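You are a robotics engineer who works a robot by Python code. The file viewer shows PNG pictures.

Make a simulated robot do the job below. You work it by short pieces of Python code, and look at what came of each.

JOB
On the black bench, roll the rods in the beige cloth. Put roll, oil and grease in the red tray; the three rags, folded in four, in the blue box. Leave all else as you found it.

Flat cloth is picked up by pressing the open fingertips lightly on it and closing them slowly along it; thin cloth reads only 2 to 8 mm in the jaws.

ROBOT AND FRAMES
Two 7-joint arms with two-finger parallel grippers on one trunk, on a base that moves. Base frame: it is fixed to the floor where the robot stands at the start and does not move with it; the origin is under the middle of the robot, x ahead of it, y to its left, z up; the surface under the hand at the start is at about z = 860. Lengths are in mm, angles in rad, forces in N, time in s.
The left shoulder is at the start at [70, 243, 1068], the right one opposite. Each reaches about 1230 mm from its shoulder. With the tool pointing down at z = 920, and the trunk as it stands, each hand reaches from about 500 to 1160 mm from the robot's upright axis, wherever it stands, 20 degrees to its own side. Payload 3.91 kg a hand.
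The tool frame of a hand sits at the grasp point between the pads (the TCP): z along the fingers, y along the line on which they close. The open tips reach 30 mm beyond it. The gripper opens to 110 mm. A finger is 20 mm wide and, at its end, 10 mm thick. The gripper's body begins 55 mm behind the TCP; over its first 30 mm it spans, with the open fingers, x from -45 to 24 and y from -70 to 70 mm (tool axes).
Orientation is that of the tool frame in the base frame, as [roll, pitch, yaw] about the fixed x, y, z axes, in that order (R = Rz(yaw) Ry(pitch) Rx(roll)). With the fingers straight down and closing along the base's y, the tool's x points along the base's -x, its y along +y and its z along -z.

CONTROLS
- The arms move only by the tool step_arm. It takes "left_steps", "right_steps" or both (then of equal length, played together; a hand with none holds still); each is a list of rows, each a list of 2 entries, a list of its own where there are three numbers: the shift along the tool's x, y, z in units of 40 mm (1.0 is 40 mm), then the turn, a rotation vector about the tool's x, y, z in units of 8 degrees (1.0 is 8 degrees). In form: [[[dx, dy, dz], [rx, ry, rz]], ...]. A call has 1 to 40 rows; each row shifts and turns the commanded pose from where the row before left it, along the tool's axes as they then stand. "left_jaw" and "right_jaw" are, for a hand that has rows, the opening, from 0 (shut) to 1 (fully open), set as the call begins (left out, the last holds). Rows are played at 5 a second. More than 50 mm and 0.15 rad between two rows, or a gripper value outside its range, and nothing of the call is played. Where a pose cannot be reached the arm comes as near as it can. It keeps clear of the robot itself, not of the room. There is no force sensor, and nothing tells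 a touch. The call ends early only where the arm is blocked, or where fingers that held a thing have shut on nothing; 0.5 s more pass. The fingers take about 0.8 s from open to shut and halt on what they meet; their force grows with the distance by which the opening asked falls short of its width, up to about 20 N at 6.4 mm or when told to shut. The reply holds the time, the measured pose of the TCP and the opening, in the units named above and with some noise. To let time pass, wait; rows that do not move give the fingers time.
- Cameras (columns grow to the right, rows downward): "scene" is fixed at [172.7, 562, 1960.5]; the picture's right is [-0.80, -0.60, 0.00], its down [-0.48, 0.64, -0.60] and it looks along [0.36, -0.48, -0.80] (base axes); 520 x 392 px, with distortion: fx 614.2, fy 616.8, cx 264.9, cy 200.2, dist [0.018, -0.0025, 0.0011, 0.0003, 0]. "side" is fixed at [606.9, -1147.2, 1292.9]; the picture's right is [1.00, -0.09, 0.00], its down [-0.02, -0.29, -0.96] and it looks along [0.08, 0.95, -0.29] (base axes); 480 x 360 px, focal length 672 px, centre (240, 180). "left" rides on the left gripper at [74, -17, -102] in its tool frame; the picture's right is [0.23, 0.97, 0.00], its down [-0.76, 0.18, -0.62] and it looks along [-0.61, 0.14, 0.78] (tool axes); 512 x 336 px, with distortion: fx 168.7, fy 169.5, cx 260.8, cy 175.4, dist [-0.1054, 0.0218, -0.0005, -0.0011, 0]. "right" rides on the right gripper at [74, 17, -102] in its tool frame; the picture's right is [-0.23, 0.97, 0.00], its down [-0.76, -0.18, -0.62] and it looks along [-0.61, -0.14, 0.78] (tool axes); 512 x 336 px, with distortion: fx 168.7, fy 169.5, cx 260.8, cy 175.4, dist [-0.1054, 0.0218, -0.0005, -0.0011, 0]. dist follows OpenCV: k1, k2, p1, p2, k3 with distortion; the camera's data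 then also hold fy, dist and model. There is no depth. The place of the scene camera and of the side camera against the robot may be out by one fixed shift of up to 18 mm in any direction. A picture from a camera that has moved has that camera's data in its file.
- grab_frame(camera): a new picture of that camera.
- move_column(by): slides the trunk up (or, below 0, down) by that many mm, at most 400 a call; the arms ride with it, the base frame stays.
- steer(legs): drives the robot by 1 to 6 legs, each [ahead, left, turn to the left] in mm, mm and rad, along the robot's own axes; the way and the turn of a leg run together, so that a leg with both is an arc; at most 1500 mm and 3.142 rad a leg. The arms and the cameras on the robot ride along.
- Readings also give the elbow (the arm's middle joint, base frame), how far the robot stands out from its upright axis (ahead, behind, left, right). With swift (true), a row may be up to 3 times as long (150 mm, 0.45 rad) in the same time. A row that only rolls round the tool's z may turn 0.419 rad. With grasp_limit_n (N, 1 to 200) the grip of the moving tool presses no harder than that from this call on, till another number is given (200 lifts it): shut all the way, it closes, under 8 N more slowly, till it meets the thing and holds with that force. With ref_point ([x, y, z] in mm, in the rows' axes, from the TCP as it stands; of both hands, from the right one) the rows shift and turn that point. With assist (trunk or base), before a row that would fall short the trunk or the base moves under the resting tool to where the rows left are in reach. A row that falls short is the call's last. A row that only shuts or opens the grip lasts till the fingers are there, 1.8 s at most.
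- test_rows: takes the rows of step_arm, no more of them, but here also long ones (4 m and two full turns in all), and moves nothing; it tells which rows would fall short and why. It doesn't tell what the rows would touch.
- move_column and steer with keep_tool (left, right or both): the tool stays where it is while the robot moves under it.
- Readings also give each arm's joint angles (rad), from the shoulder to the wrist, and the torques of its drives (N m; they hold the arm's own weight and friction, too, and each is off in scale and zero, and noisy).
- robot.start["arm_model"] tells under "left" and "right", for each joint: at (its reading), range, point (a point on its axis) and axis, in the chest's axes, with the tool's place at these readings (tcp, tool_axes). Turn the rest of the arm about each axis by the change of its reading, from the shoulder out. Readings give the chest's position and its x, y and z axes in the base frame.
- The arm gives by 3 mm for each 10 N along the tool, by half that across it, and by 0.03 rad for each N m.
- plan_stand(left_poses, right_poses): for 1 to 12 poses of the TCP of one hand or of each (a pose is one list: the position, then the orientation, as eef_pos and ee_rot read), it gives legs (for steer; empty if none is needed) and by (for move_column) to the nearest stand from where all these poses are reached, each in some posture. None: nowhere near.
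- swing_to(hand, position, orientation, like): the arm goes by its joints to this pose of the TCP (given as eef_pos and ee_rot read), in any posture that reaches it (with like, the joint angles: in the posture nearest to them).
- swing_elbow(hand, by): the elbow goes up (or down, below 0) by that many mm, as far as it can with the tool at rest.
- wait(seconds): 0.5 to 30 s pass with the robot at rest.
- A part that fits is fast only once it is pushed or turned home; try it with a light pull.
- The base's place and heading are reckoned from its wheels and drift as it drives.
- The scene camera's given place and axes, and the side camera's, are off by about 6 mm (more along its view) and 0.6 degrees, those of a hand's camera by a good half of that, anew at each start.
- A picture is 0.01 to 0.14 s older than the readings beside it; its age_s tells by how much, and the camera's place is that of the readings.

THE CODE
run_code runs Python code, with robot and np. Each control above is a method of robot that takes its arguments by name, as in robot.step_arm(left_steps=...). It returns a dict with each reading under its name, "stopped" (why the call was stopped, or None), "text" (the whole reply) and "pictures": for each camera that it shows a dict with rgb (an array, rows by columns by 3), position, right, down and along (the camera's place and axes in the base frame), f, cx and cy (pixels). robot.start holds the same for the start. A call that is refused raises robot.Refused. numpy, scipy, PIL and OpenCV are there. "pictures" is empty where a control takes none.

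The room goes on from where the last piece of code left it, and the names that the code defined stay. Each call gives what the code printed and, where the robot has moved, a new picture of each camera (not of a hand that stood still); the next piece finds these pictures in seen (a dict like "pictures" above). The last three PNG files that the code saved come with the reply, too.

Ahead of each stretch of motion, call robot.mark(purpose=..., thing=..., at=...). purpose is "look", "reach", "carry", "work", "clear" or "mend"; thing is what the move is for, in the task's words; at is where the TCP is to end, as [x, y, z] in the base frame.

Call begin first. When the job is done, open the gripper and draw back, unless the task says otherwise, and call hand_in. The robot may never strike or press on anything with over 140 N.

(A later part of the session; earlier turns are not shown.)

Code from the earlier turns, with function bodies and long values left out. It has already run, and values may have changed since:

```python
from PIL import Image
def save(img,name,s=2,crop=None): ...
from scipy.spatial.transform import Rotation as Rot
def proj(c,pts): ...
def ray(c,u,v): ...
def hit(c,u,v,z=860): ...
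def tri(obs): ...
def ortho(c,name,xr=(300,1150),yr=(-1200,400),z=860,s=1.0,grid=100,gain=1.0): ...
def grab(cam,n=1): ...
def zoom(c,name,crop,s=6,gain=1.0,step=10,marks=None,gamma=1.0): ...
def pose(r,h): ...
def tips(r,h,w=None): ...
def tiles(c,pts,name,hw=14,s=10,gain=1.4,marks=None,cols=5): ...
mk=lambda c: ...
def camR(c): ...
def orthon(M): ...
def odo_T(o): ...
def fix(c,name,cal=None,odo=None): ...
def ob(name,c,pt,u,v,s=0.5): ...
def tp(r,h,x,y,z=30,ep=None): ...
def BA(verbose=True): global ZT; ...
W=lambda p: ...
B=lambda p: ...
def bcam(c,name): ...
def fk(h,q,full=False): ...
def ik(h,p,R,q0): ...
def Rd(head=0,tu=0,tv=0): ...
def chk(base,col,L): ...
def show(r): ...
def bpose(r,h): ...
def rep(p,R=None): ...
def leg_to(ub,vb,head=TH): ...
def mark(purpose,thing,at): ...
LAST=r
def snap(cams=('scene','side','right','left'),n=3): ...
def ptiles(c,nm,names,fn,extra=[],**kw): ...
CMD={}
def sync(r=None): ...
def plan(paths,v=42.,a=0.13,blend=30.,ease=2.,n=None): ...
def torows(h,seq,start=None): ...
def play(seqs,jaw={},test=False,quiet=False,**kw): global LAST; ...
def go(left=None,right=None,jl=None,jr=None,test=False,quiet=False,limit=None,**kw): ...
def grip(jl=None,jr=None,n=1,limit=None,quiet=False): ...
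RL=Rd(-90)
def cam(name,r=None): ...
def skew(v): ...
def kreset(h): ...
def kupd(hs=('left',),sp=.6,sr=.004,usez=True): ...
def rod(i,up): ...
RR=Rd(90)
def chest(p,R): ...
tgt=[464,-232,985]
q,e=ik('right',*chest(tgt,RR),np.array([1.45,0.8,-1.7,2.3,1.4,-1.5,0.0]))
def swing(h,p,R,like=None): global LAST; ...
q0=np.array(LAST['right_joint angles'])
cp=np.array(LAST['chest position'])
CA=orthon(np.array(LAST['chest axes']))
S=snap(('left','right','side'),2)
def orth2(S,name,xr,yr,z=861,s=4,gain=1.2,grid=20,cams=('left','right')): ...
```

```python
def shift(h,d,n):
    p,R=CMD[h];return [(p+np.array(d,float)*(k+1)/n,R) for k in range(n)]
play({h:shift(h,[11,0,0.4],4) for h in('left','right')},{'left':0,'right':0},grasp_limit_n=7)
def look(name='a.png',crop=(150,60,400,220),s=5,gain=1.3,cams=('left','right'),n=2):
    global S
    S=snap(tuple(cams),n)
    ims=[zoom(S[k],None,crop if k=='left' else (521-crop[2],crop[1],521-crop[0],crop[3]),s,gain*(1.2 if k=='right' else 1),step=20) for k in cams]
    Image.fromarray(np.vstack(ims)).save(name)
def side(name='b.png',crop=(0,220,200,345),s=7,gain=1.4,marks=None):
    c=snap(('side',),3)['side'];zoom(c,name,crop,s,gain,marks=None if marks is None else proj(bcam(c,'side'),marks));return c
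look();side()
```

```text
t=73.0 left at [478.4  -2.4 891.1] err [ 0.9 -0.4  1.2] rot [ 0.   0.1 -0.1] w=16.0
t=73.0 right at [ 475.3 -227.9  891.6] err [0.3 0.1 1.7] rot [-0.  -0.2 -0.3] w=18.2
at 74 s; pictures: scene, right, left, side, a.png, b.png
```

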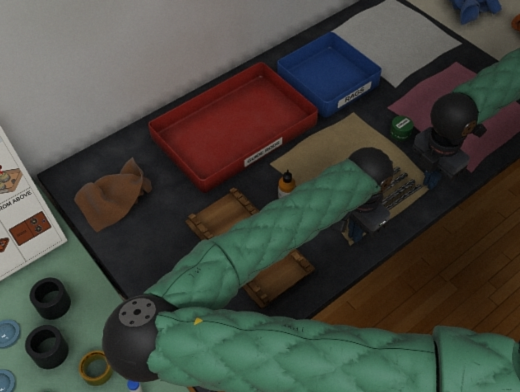

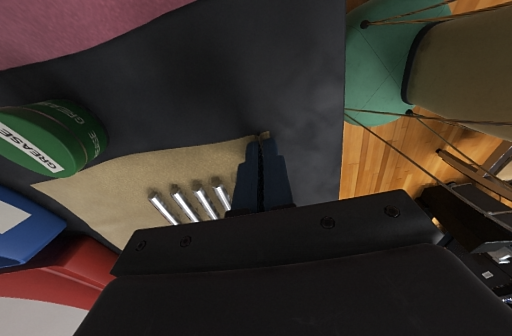

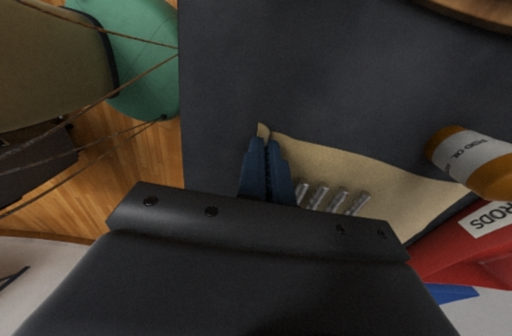

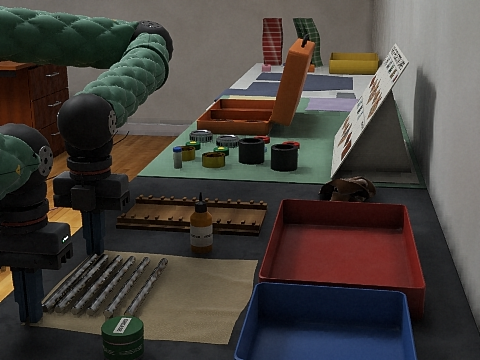

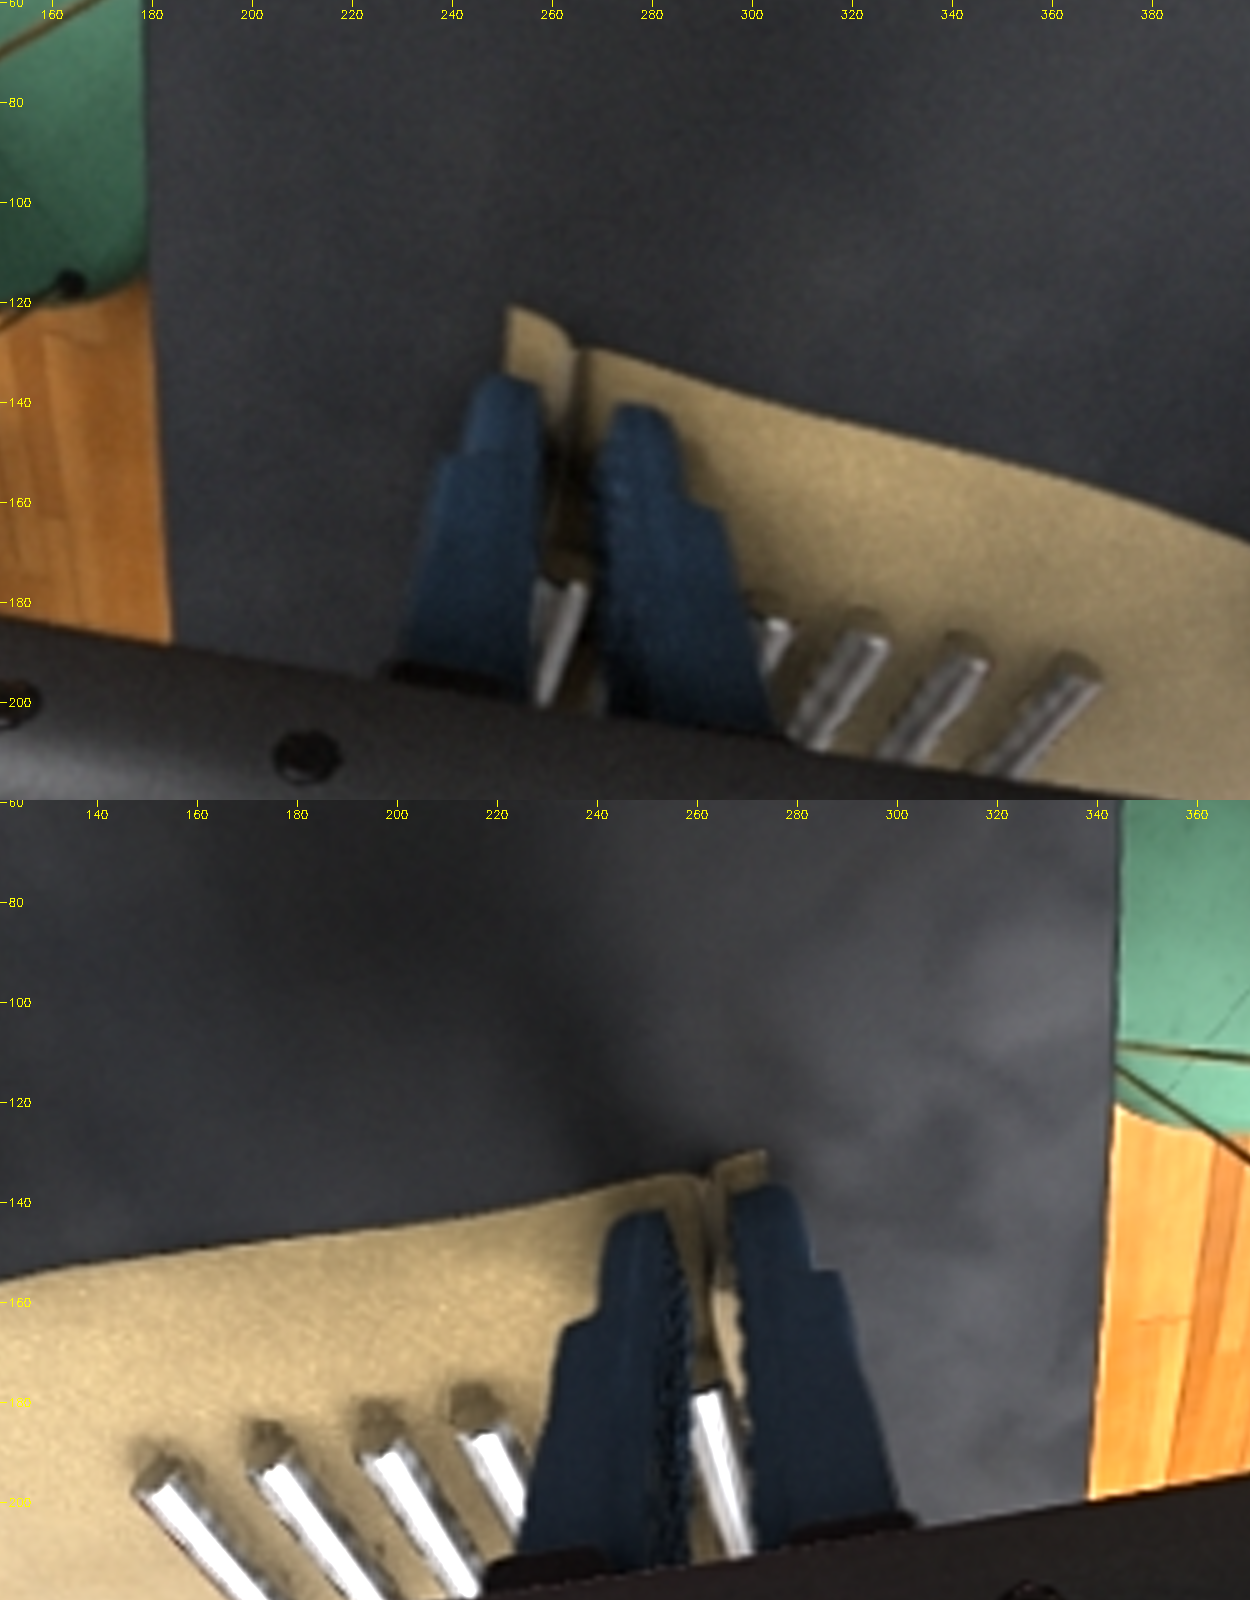

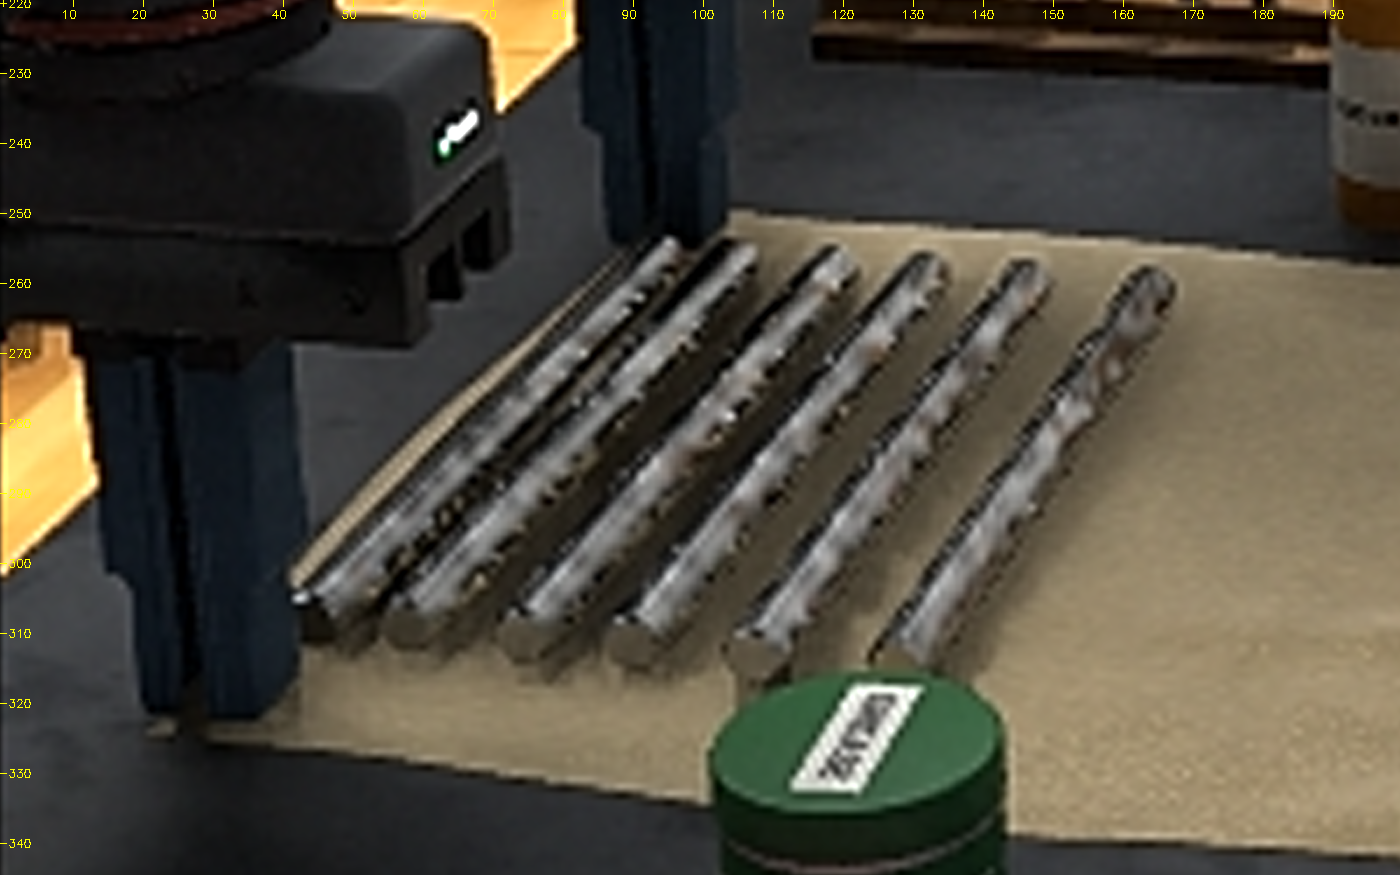

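```python
grip(jl=0,jr=0,limit=200)
mark('work','beige cloth',[490,-2,912])
go(left=[((480,-1,903),Rd(-90,4))],right=[((478,-229,903),Rd(90,4))],v=4,a=0.05)
look();side()
```

```text
t=74.7 left at [478.7  -2.6 891.1] err [ 1.2 -0.6  1.2] rot [ 0.   0.1 -0.2] w=2.0
t=74.7 right at [ 475.5 -227.6  891.6] err [0.5 0.4 1.7] rot [-0.  -0.1 -0.4] w=2.0
t=76.1 left at [481.2  -1.2 902.2] err [ 1.2 -0.2 -0.8] rot [-0.3 -0.2 -0.2] w=2.0
t=76.1 right at [ 478.2 -228.9  902.3] err [ 0.2  0.1 -0.7] rot [ 0.3 -0.4 -0.4] w=2.0
at 76 s; pictures: scene, right, left, side, a.png, b.png
```

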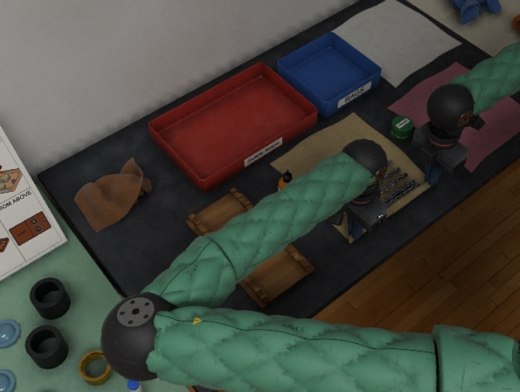

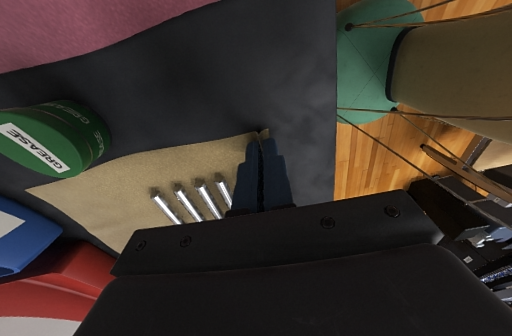

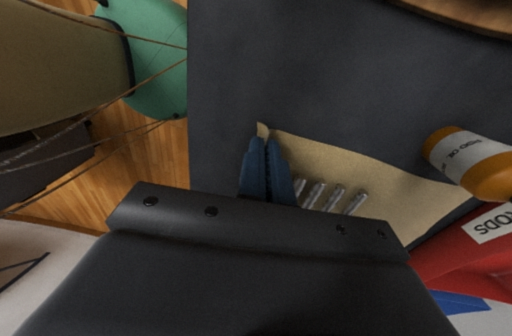

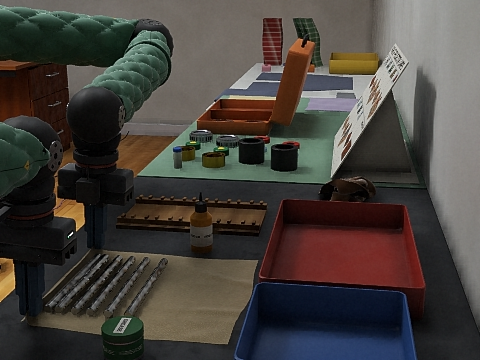

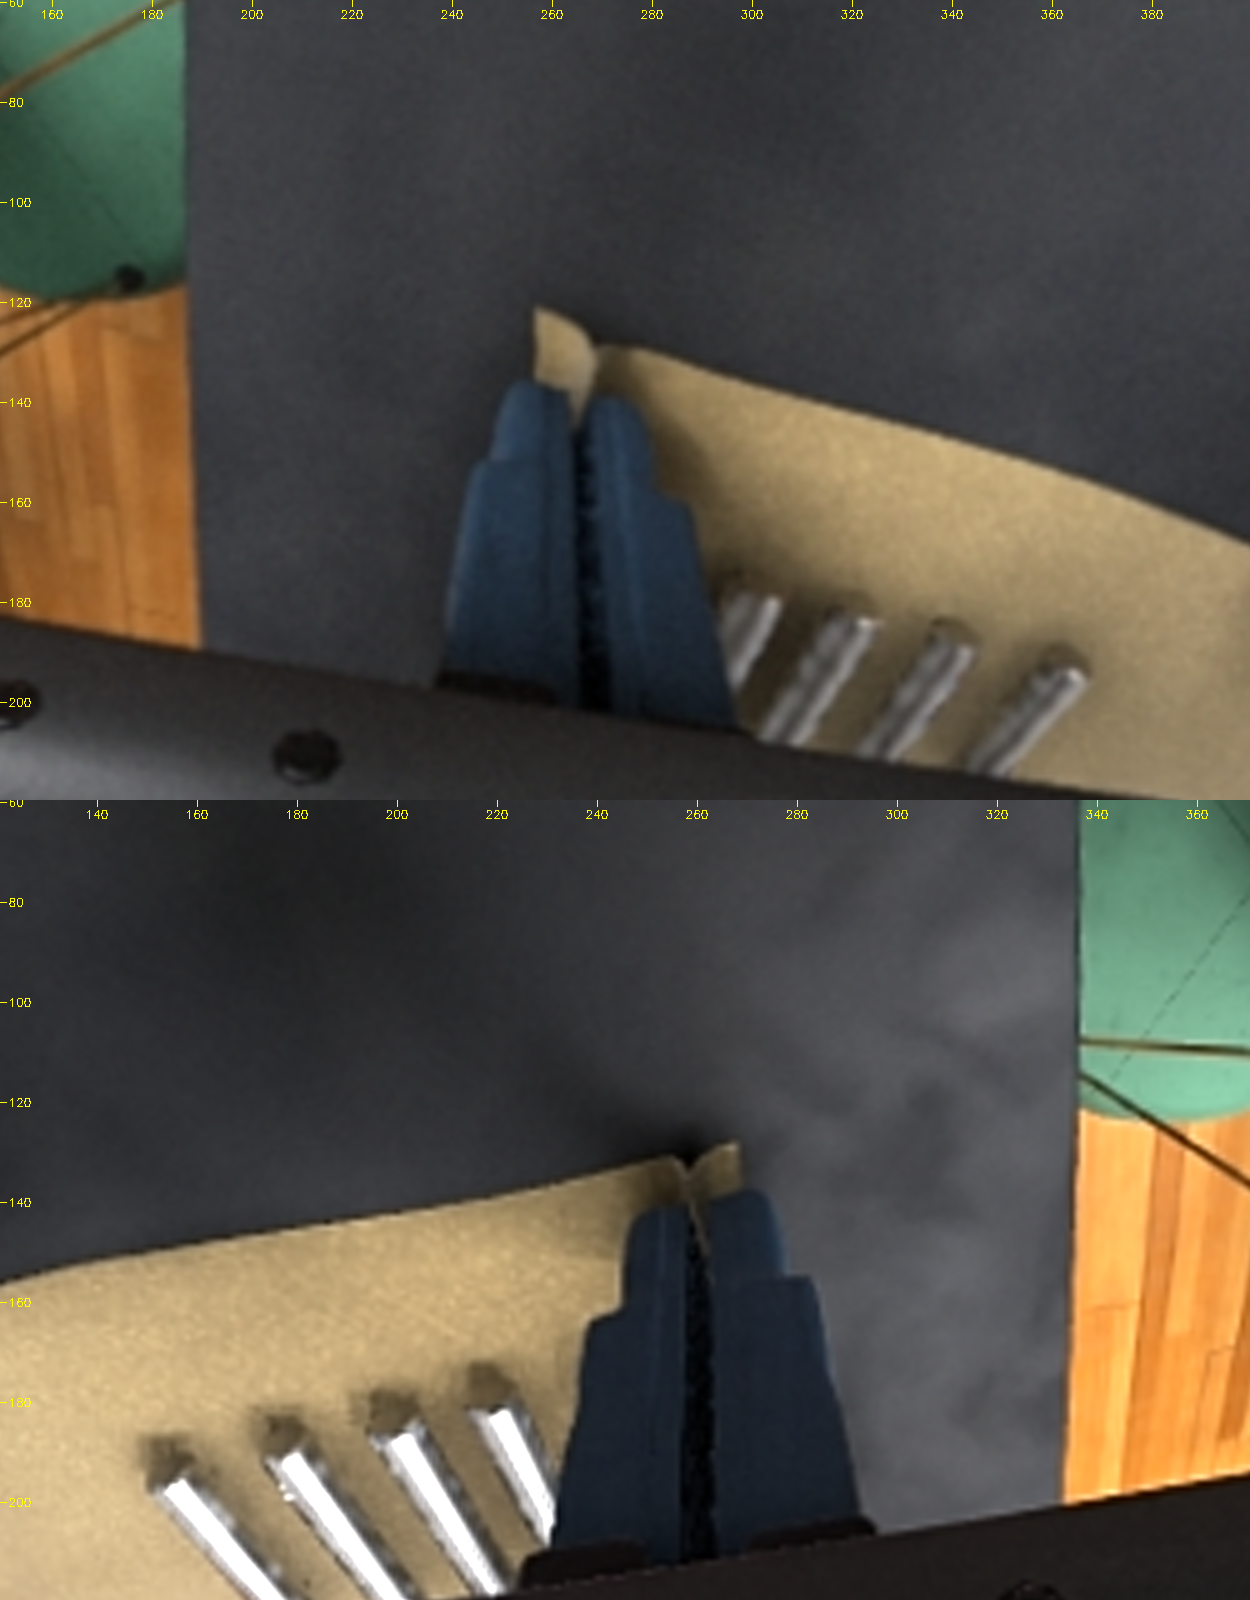

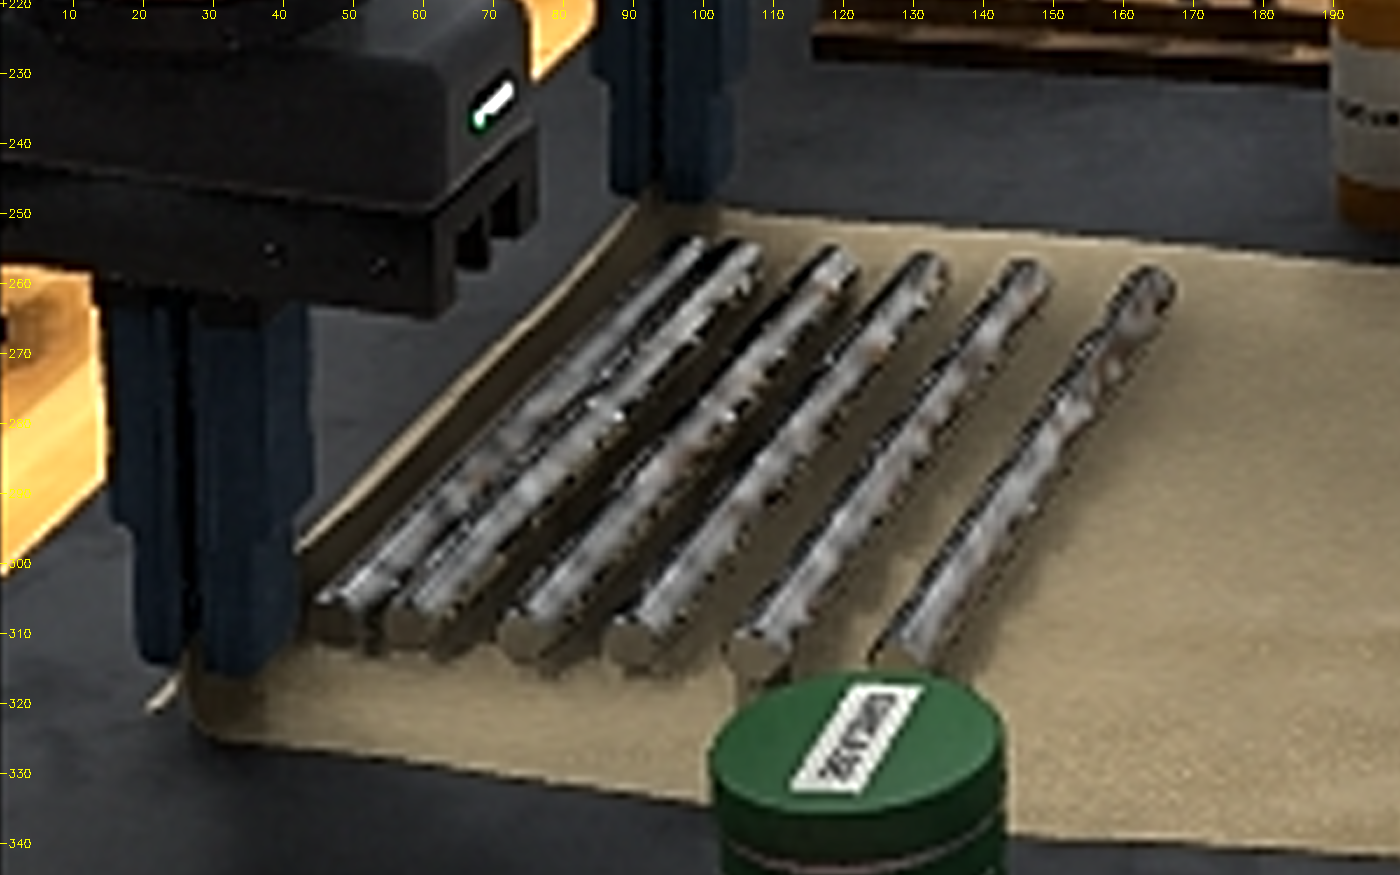

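```python
def T(u,v,z,R): return (np.array([u,v,z],float)-R[:,2]*30,R)   # pose from the fingertip point
def two(L,vl=-1.5,vr=-229,tv=0,du=(1.0,-1.0)):
    return dict(left=[T(u+du[0],vl,z,Rd(-90,t,tv)) for u,z,t in L],right=[T(u+du[1],vr,z,Rd(90,t,-tv)) for u,z,t in L])
mark('work','beige cloth',[570,-2,932])
go(**two([(500,887,10),(530,903,16),(560,905,20)]),v=7,a=0.05,blend=15)
look();side()
```

```text
t=79.8 left at [572.3  -2.3 932.8] err [ 1.1 -0.8 -0.4] rot [ 0.1 -0.2 -0.1] w=2.0
t=79.8 right at [ 569.3 -228.9  932.9] err [ 0.   0.1 -0.3] rot [ 0.1 -0.1 -0.4] w=2.0
at 82 s; pictures: scene, right, left, side, a.png, b.png
```

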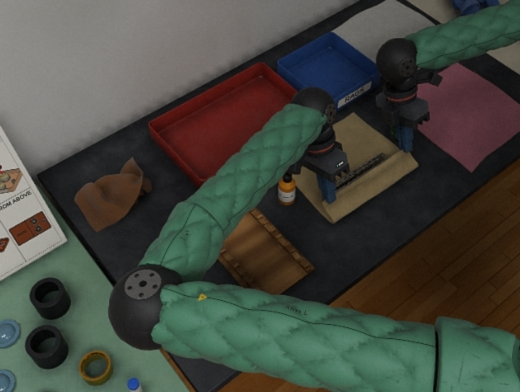

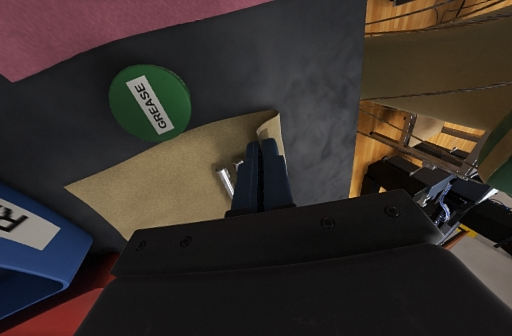

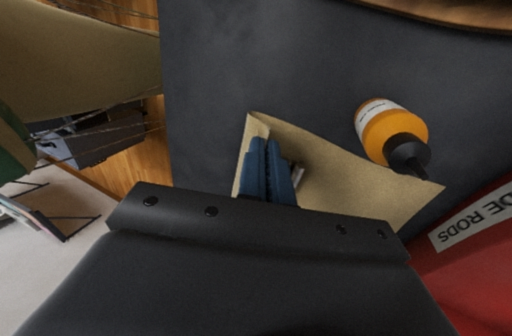

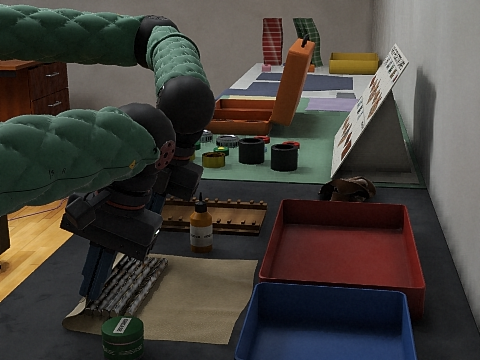

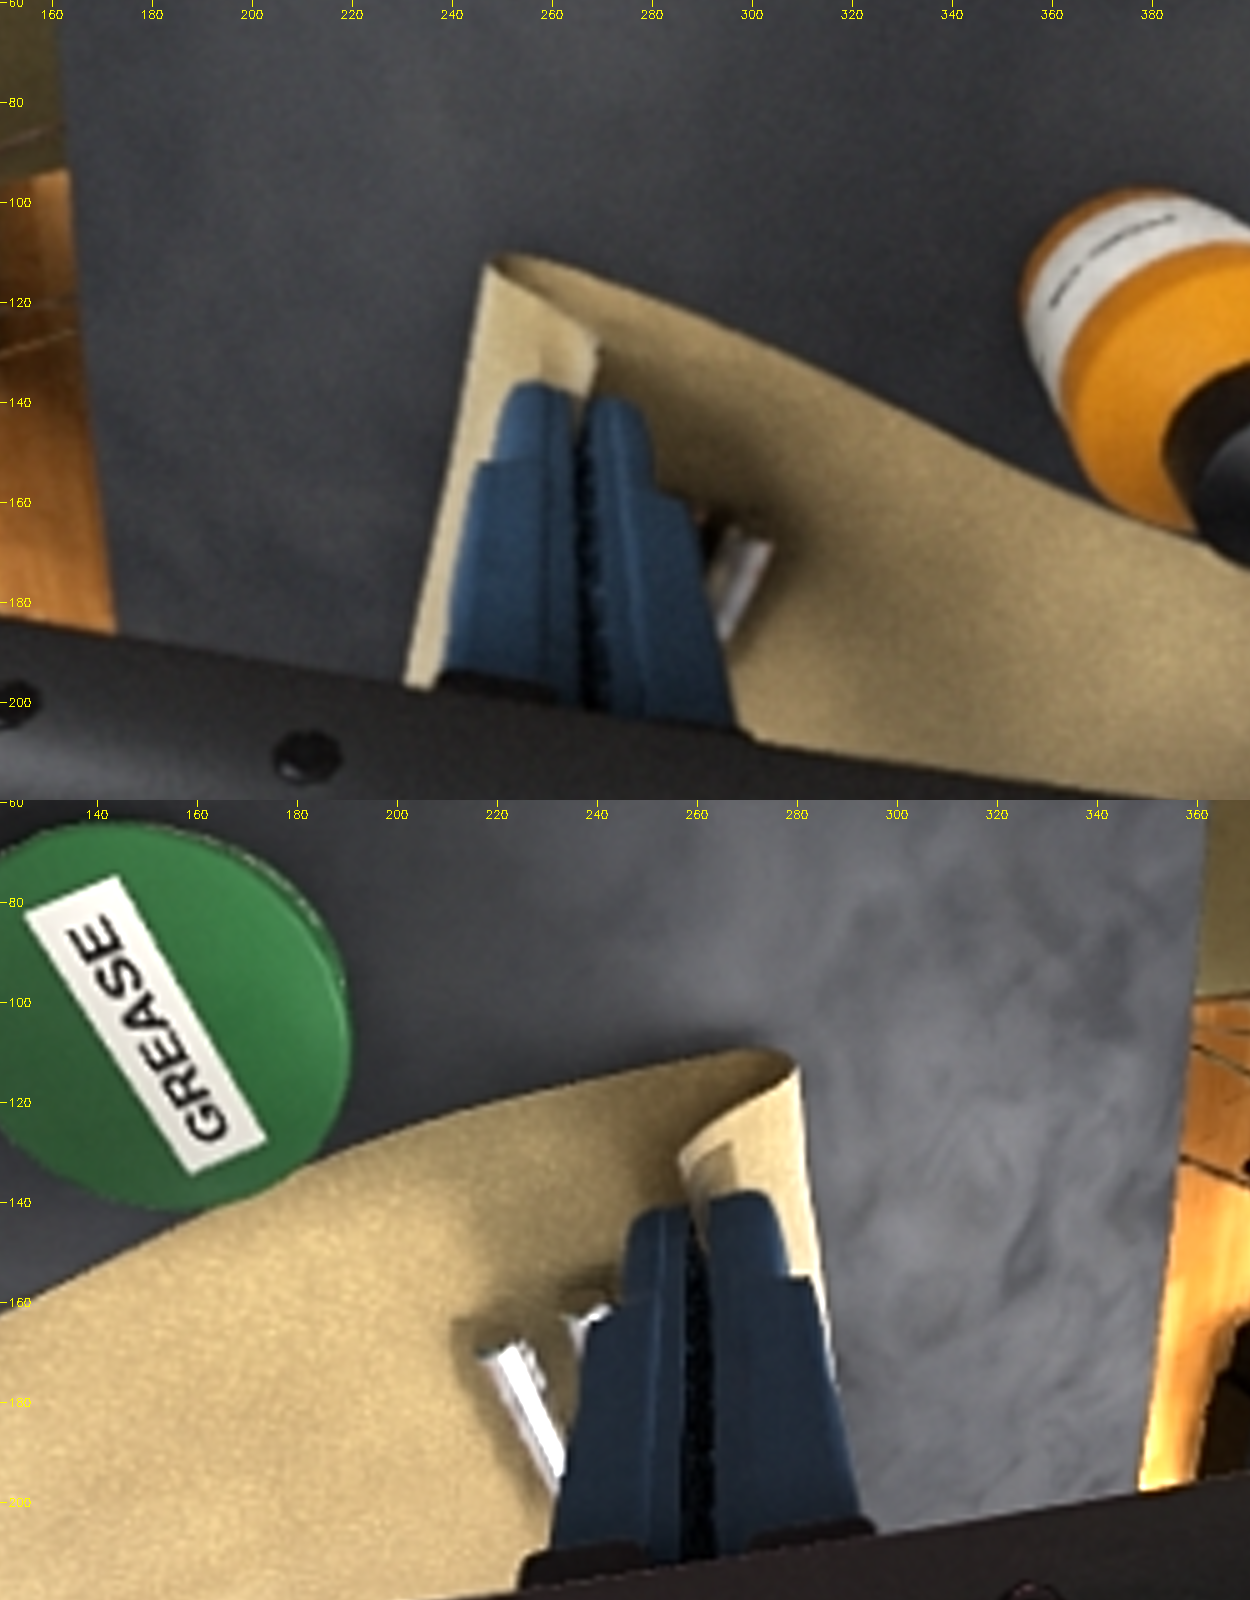

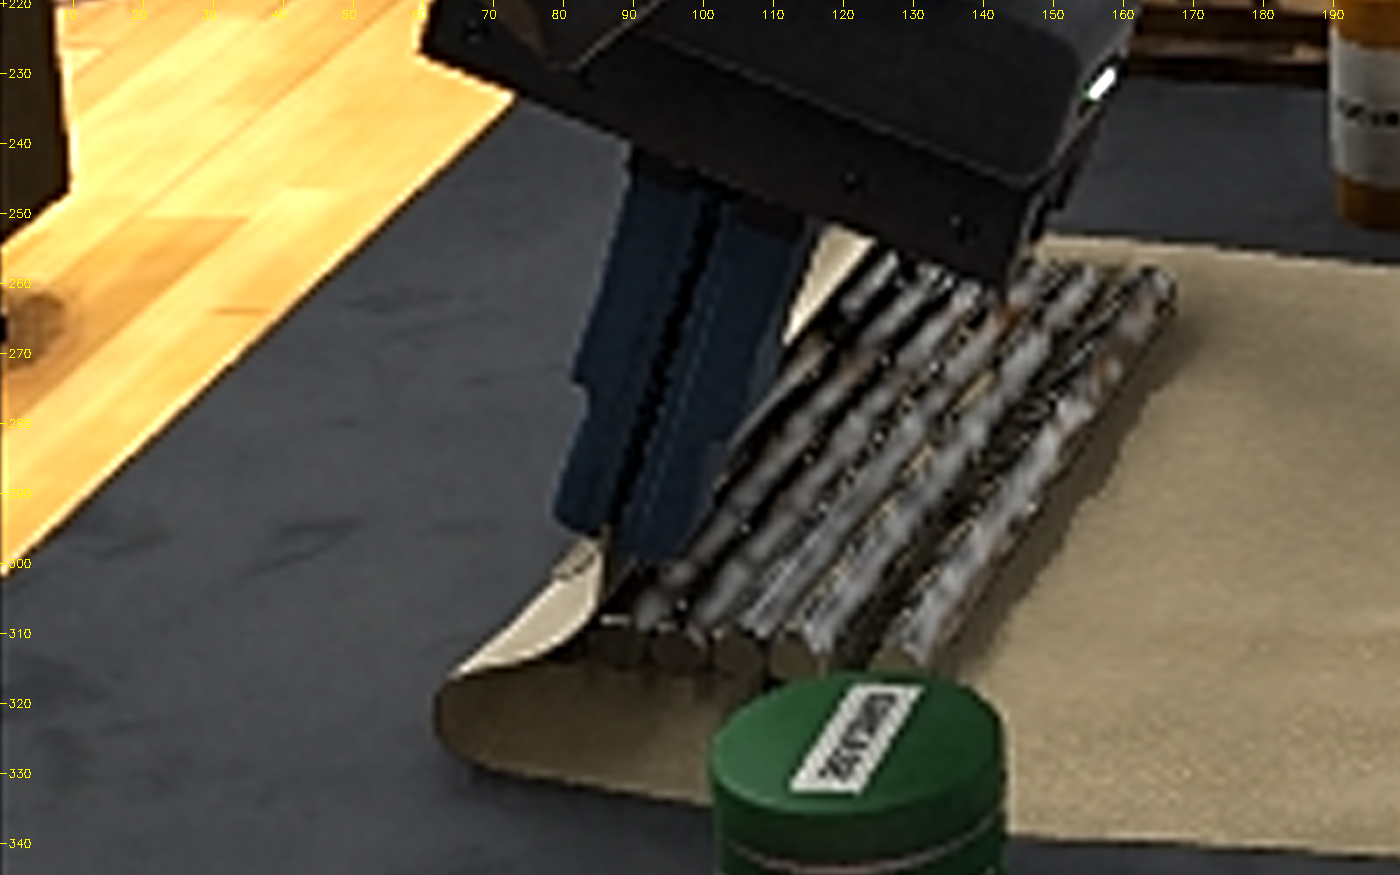

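```python
mark('work','beige cloth',[614,-2,906])
go(**two([(592,895,14),(609,877,10)]),v=8,a=0.05,blend=15)
look();side()
```

```text
t=84.3 left at [616.8  -1.8 905.7] err [ 1.5 -0.3 -0.8] rot [-0.2  0.2 -0. ] w=2.0
t=84.3 right at [ 613.4 -229.1  906.9] err [ 0.2 -0.1  0.4] rot [ 0.1 -0.2 -0.2] w=2.0
at 85 s; pictures: scene, right, left, side, a.png, b.png
```

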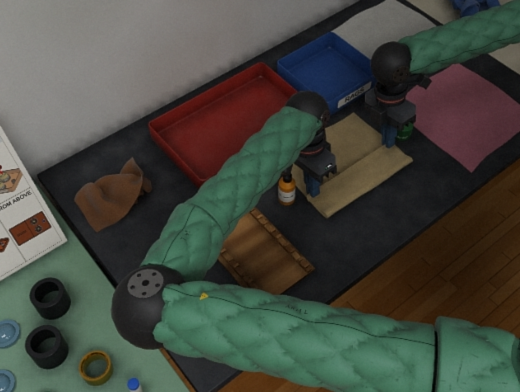

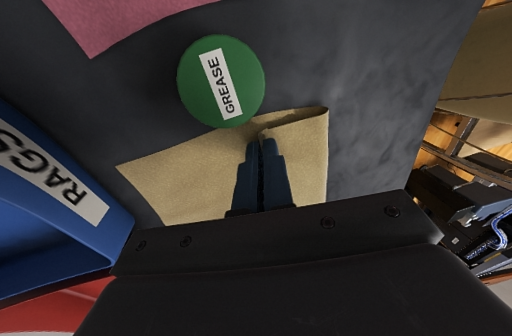

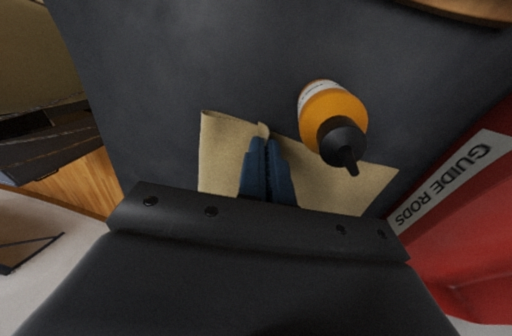

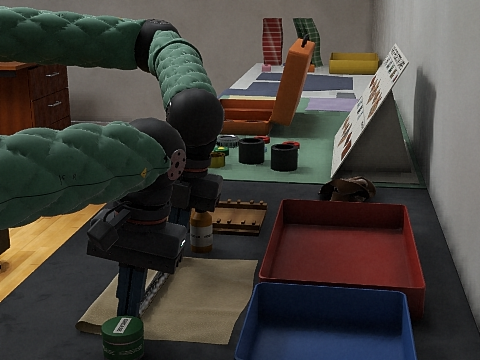

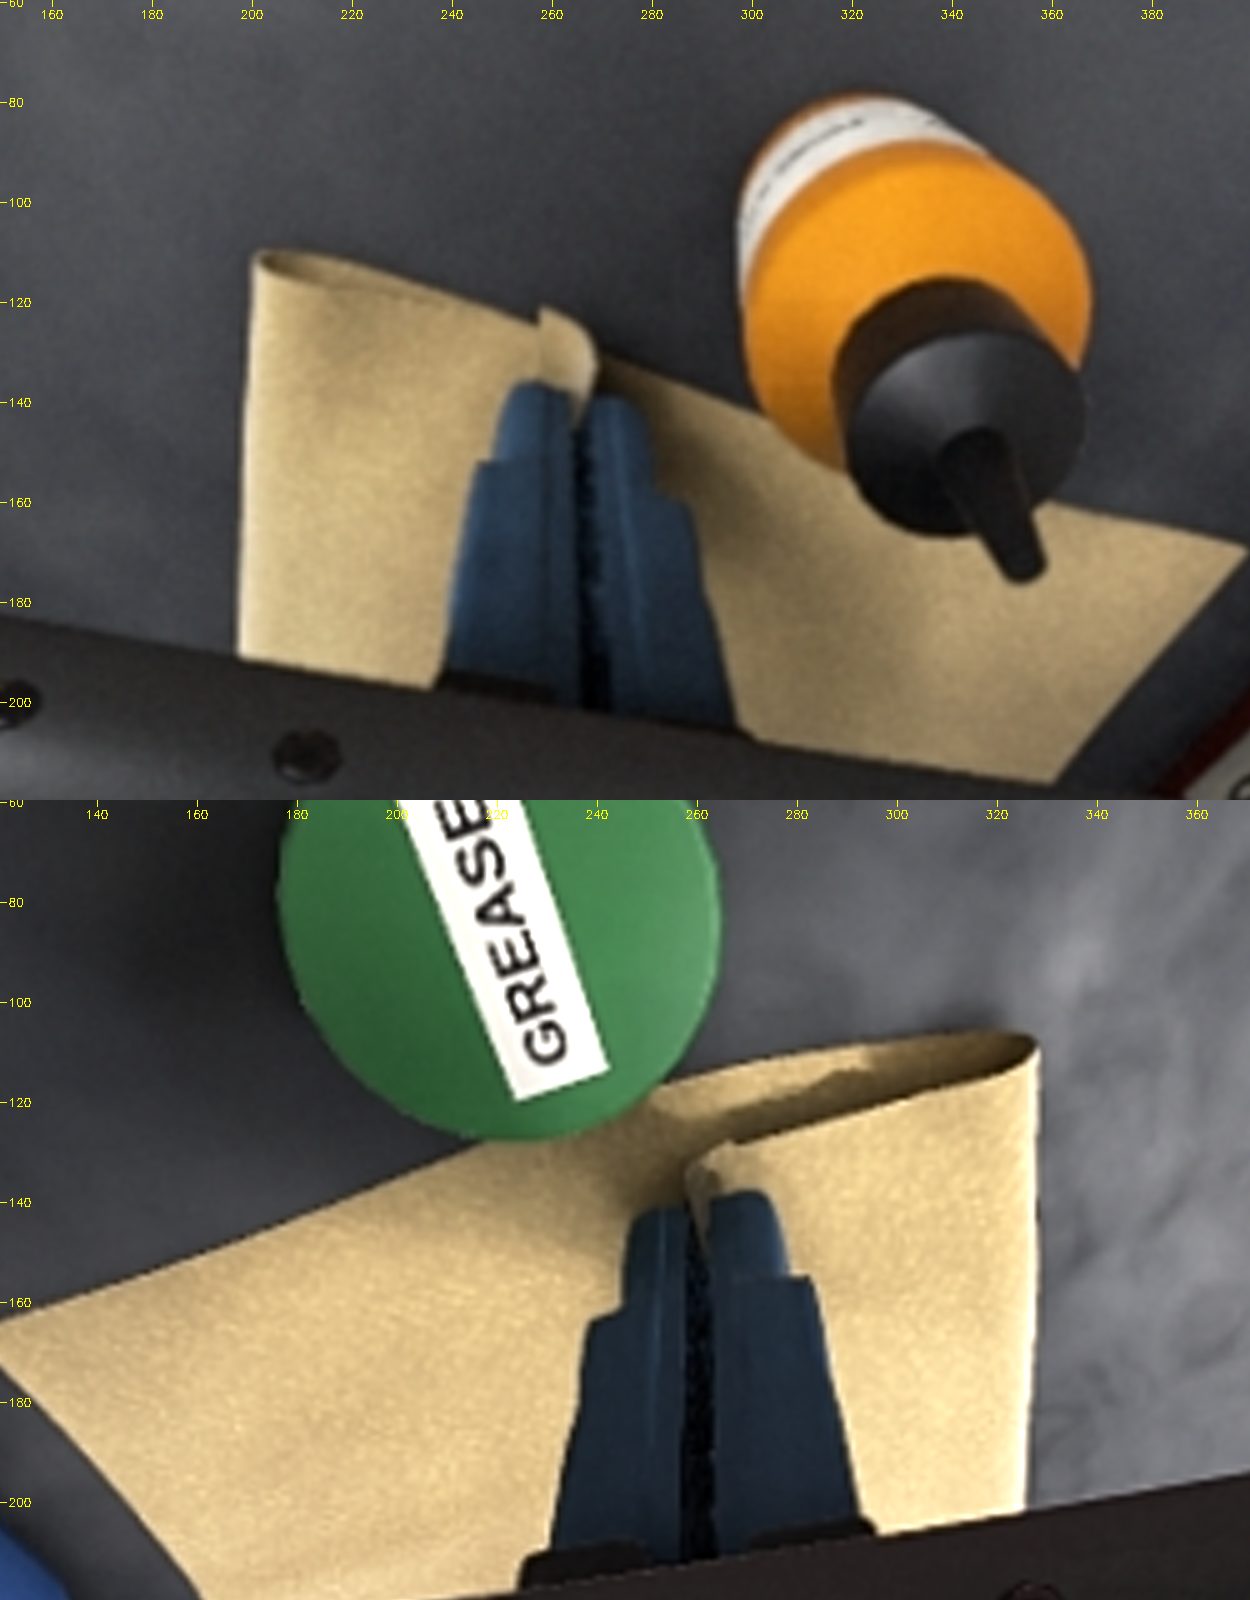

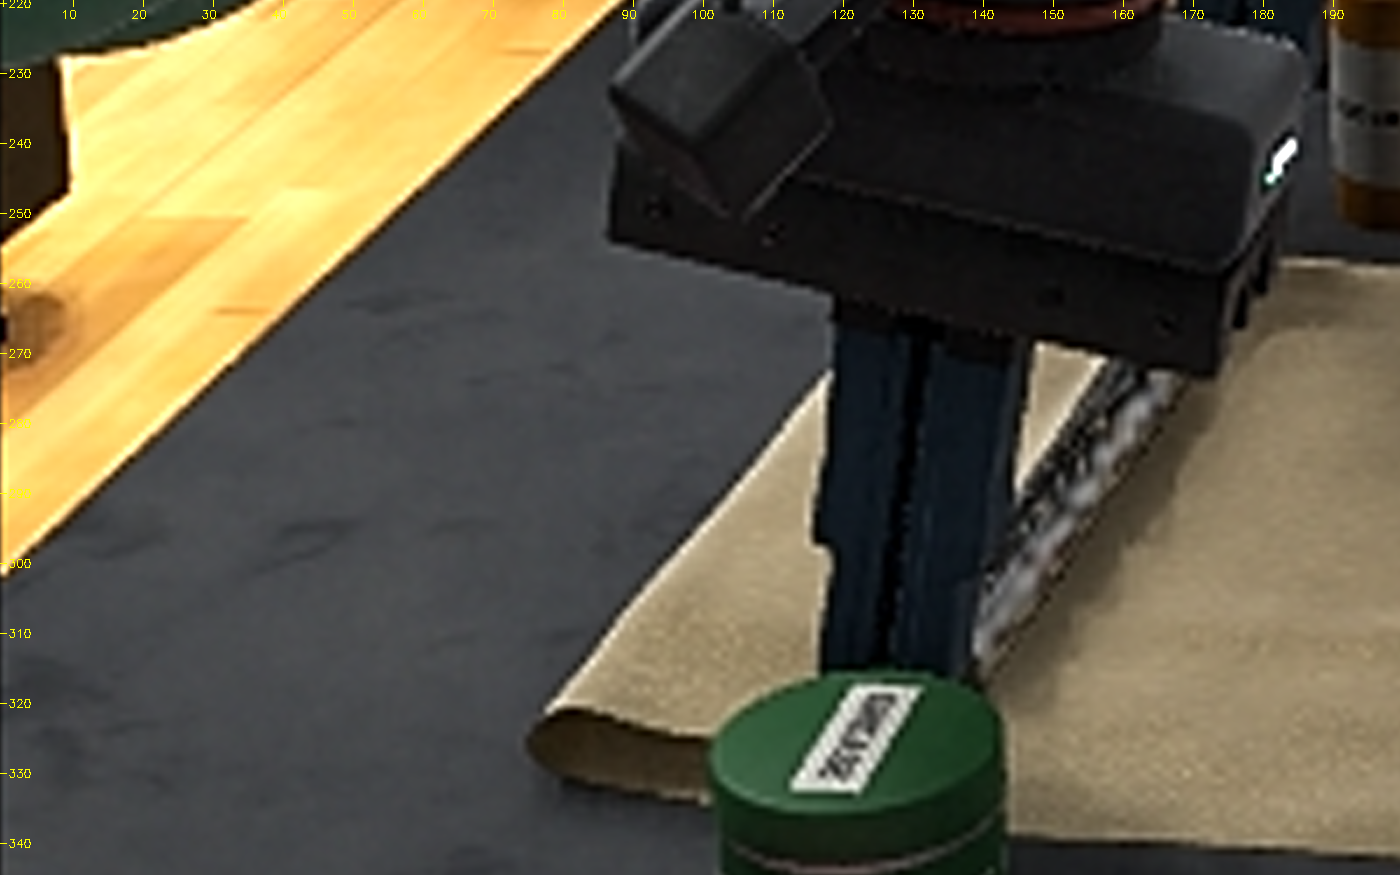

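```python
S=snap(n=3);C={k:bcam(S[k],k) for k in S}
print('rear bend side',hit(C['side'],75,325,867.5),hit(C['side'],110,283,872))
print('front rod edge',hit(C['side'],141,312,865),hit(C['side'],167,277,865))
print('left',hit(C['left'],200,115,868),hit(C['left'],197,188,868),'right',hit(C['right'],328.5,112,868),hit(C['right'],326,200,868))
ortho(C['scene'],'a.png',xr=(480,780),yr=(-330,90),z=870,s=3,gain=1.5,grid=20)
```

```text
rear bend side [ 542.95 -244.92  867.5 ] [ 548.72 -128.85  872.  ]
front rod edge [ 614.78 -193.76  865.  ] [620.63 -82.21 865.  ]
left [547.7    7.35 868.  ] [545.11 -86.85 868.  ] right [ 543.75 -241.49  868.  ] [ 545.62 -127.23  868.  ]
at 85 s; pictures: a.png
```

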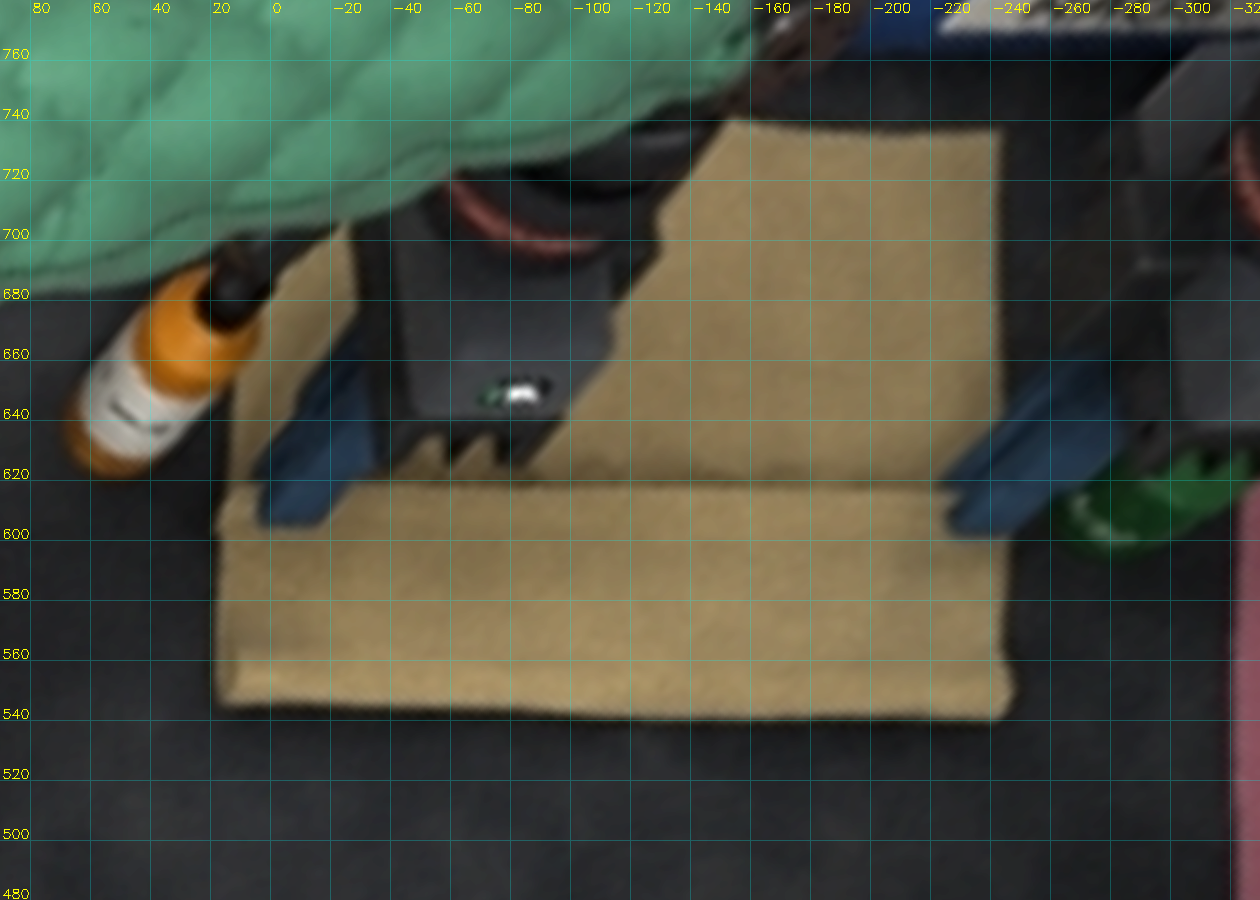

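```python
mark('clear','beige cloth',[620,-2,935])
go(**two([(617,879,10)]),jl=26,jr=26,n=3)
mark('reach','beige cloth',[582,-44,893])
go(left=[T(619,-1.5,903,Rd(-90,6)),T(582.5,-44,898,Rd(-90.7))],right=[T(617,-229,903,Rd(90,6)),T(581,-188,898,Rd(89.3))],jl=82,jr=82,v=22,blend=15);kupd(('left','right'))
look(crop=(120,30,420,220),s=4);side()
S=snap(n=3);C={k:bcam(S[k],k) for k in S}
ortho(C['scene'],'c.png',xr=(480,780),yr=(-330,90),z=870,s=3,gain=1.5,grid=20)
```

```text
t=86.4 left at [624.4  -1.7 907.8] err [ 1.2 -0.2 -0.7] rot [ 0.2 -0.1 -0. ] w=26.0
t=86.4 right at [ 621.6 -229.7  908.9] err [ 0.4 -0.7  0.4] rot [ 0.1 -0.1 -0.2] w=26.0
t=88.1 left at [583.7 -43.8 927.6] err [ 1.2  0.2 -0.4] rot [ 0.2  0.  -0.3] w=81.5
t=88.1 right at [ 581.2 -188.5  928.4] err [ 0.2 -0.5  0.4] rot [-0.1 -0.3  0. ] w=82.0
at 88 s; pictures: scene, right, left, side, a.png, b.png, c.png
```

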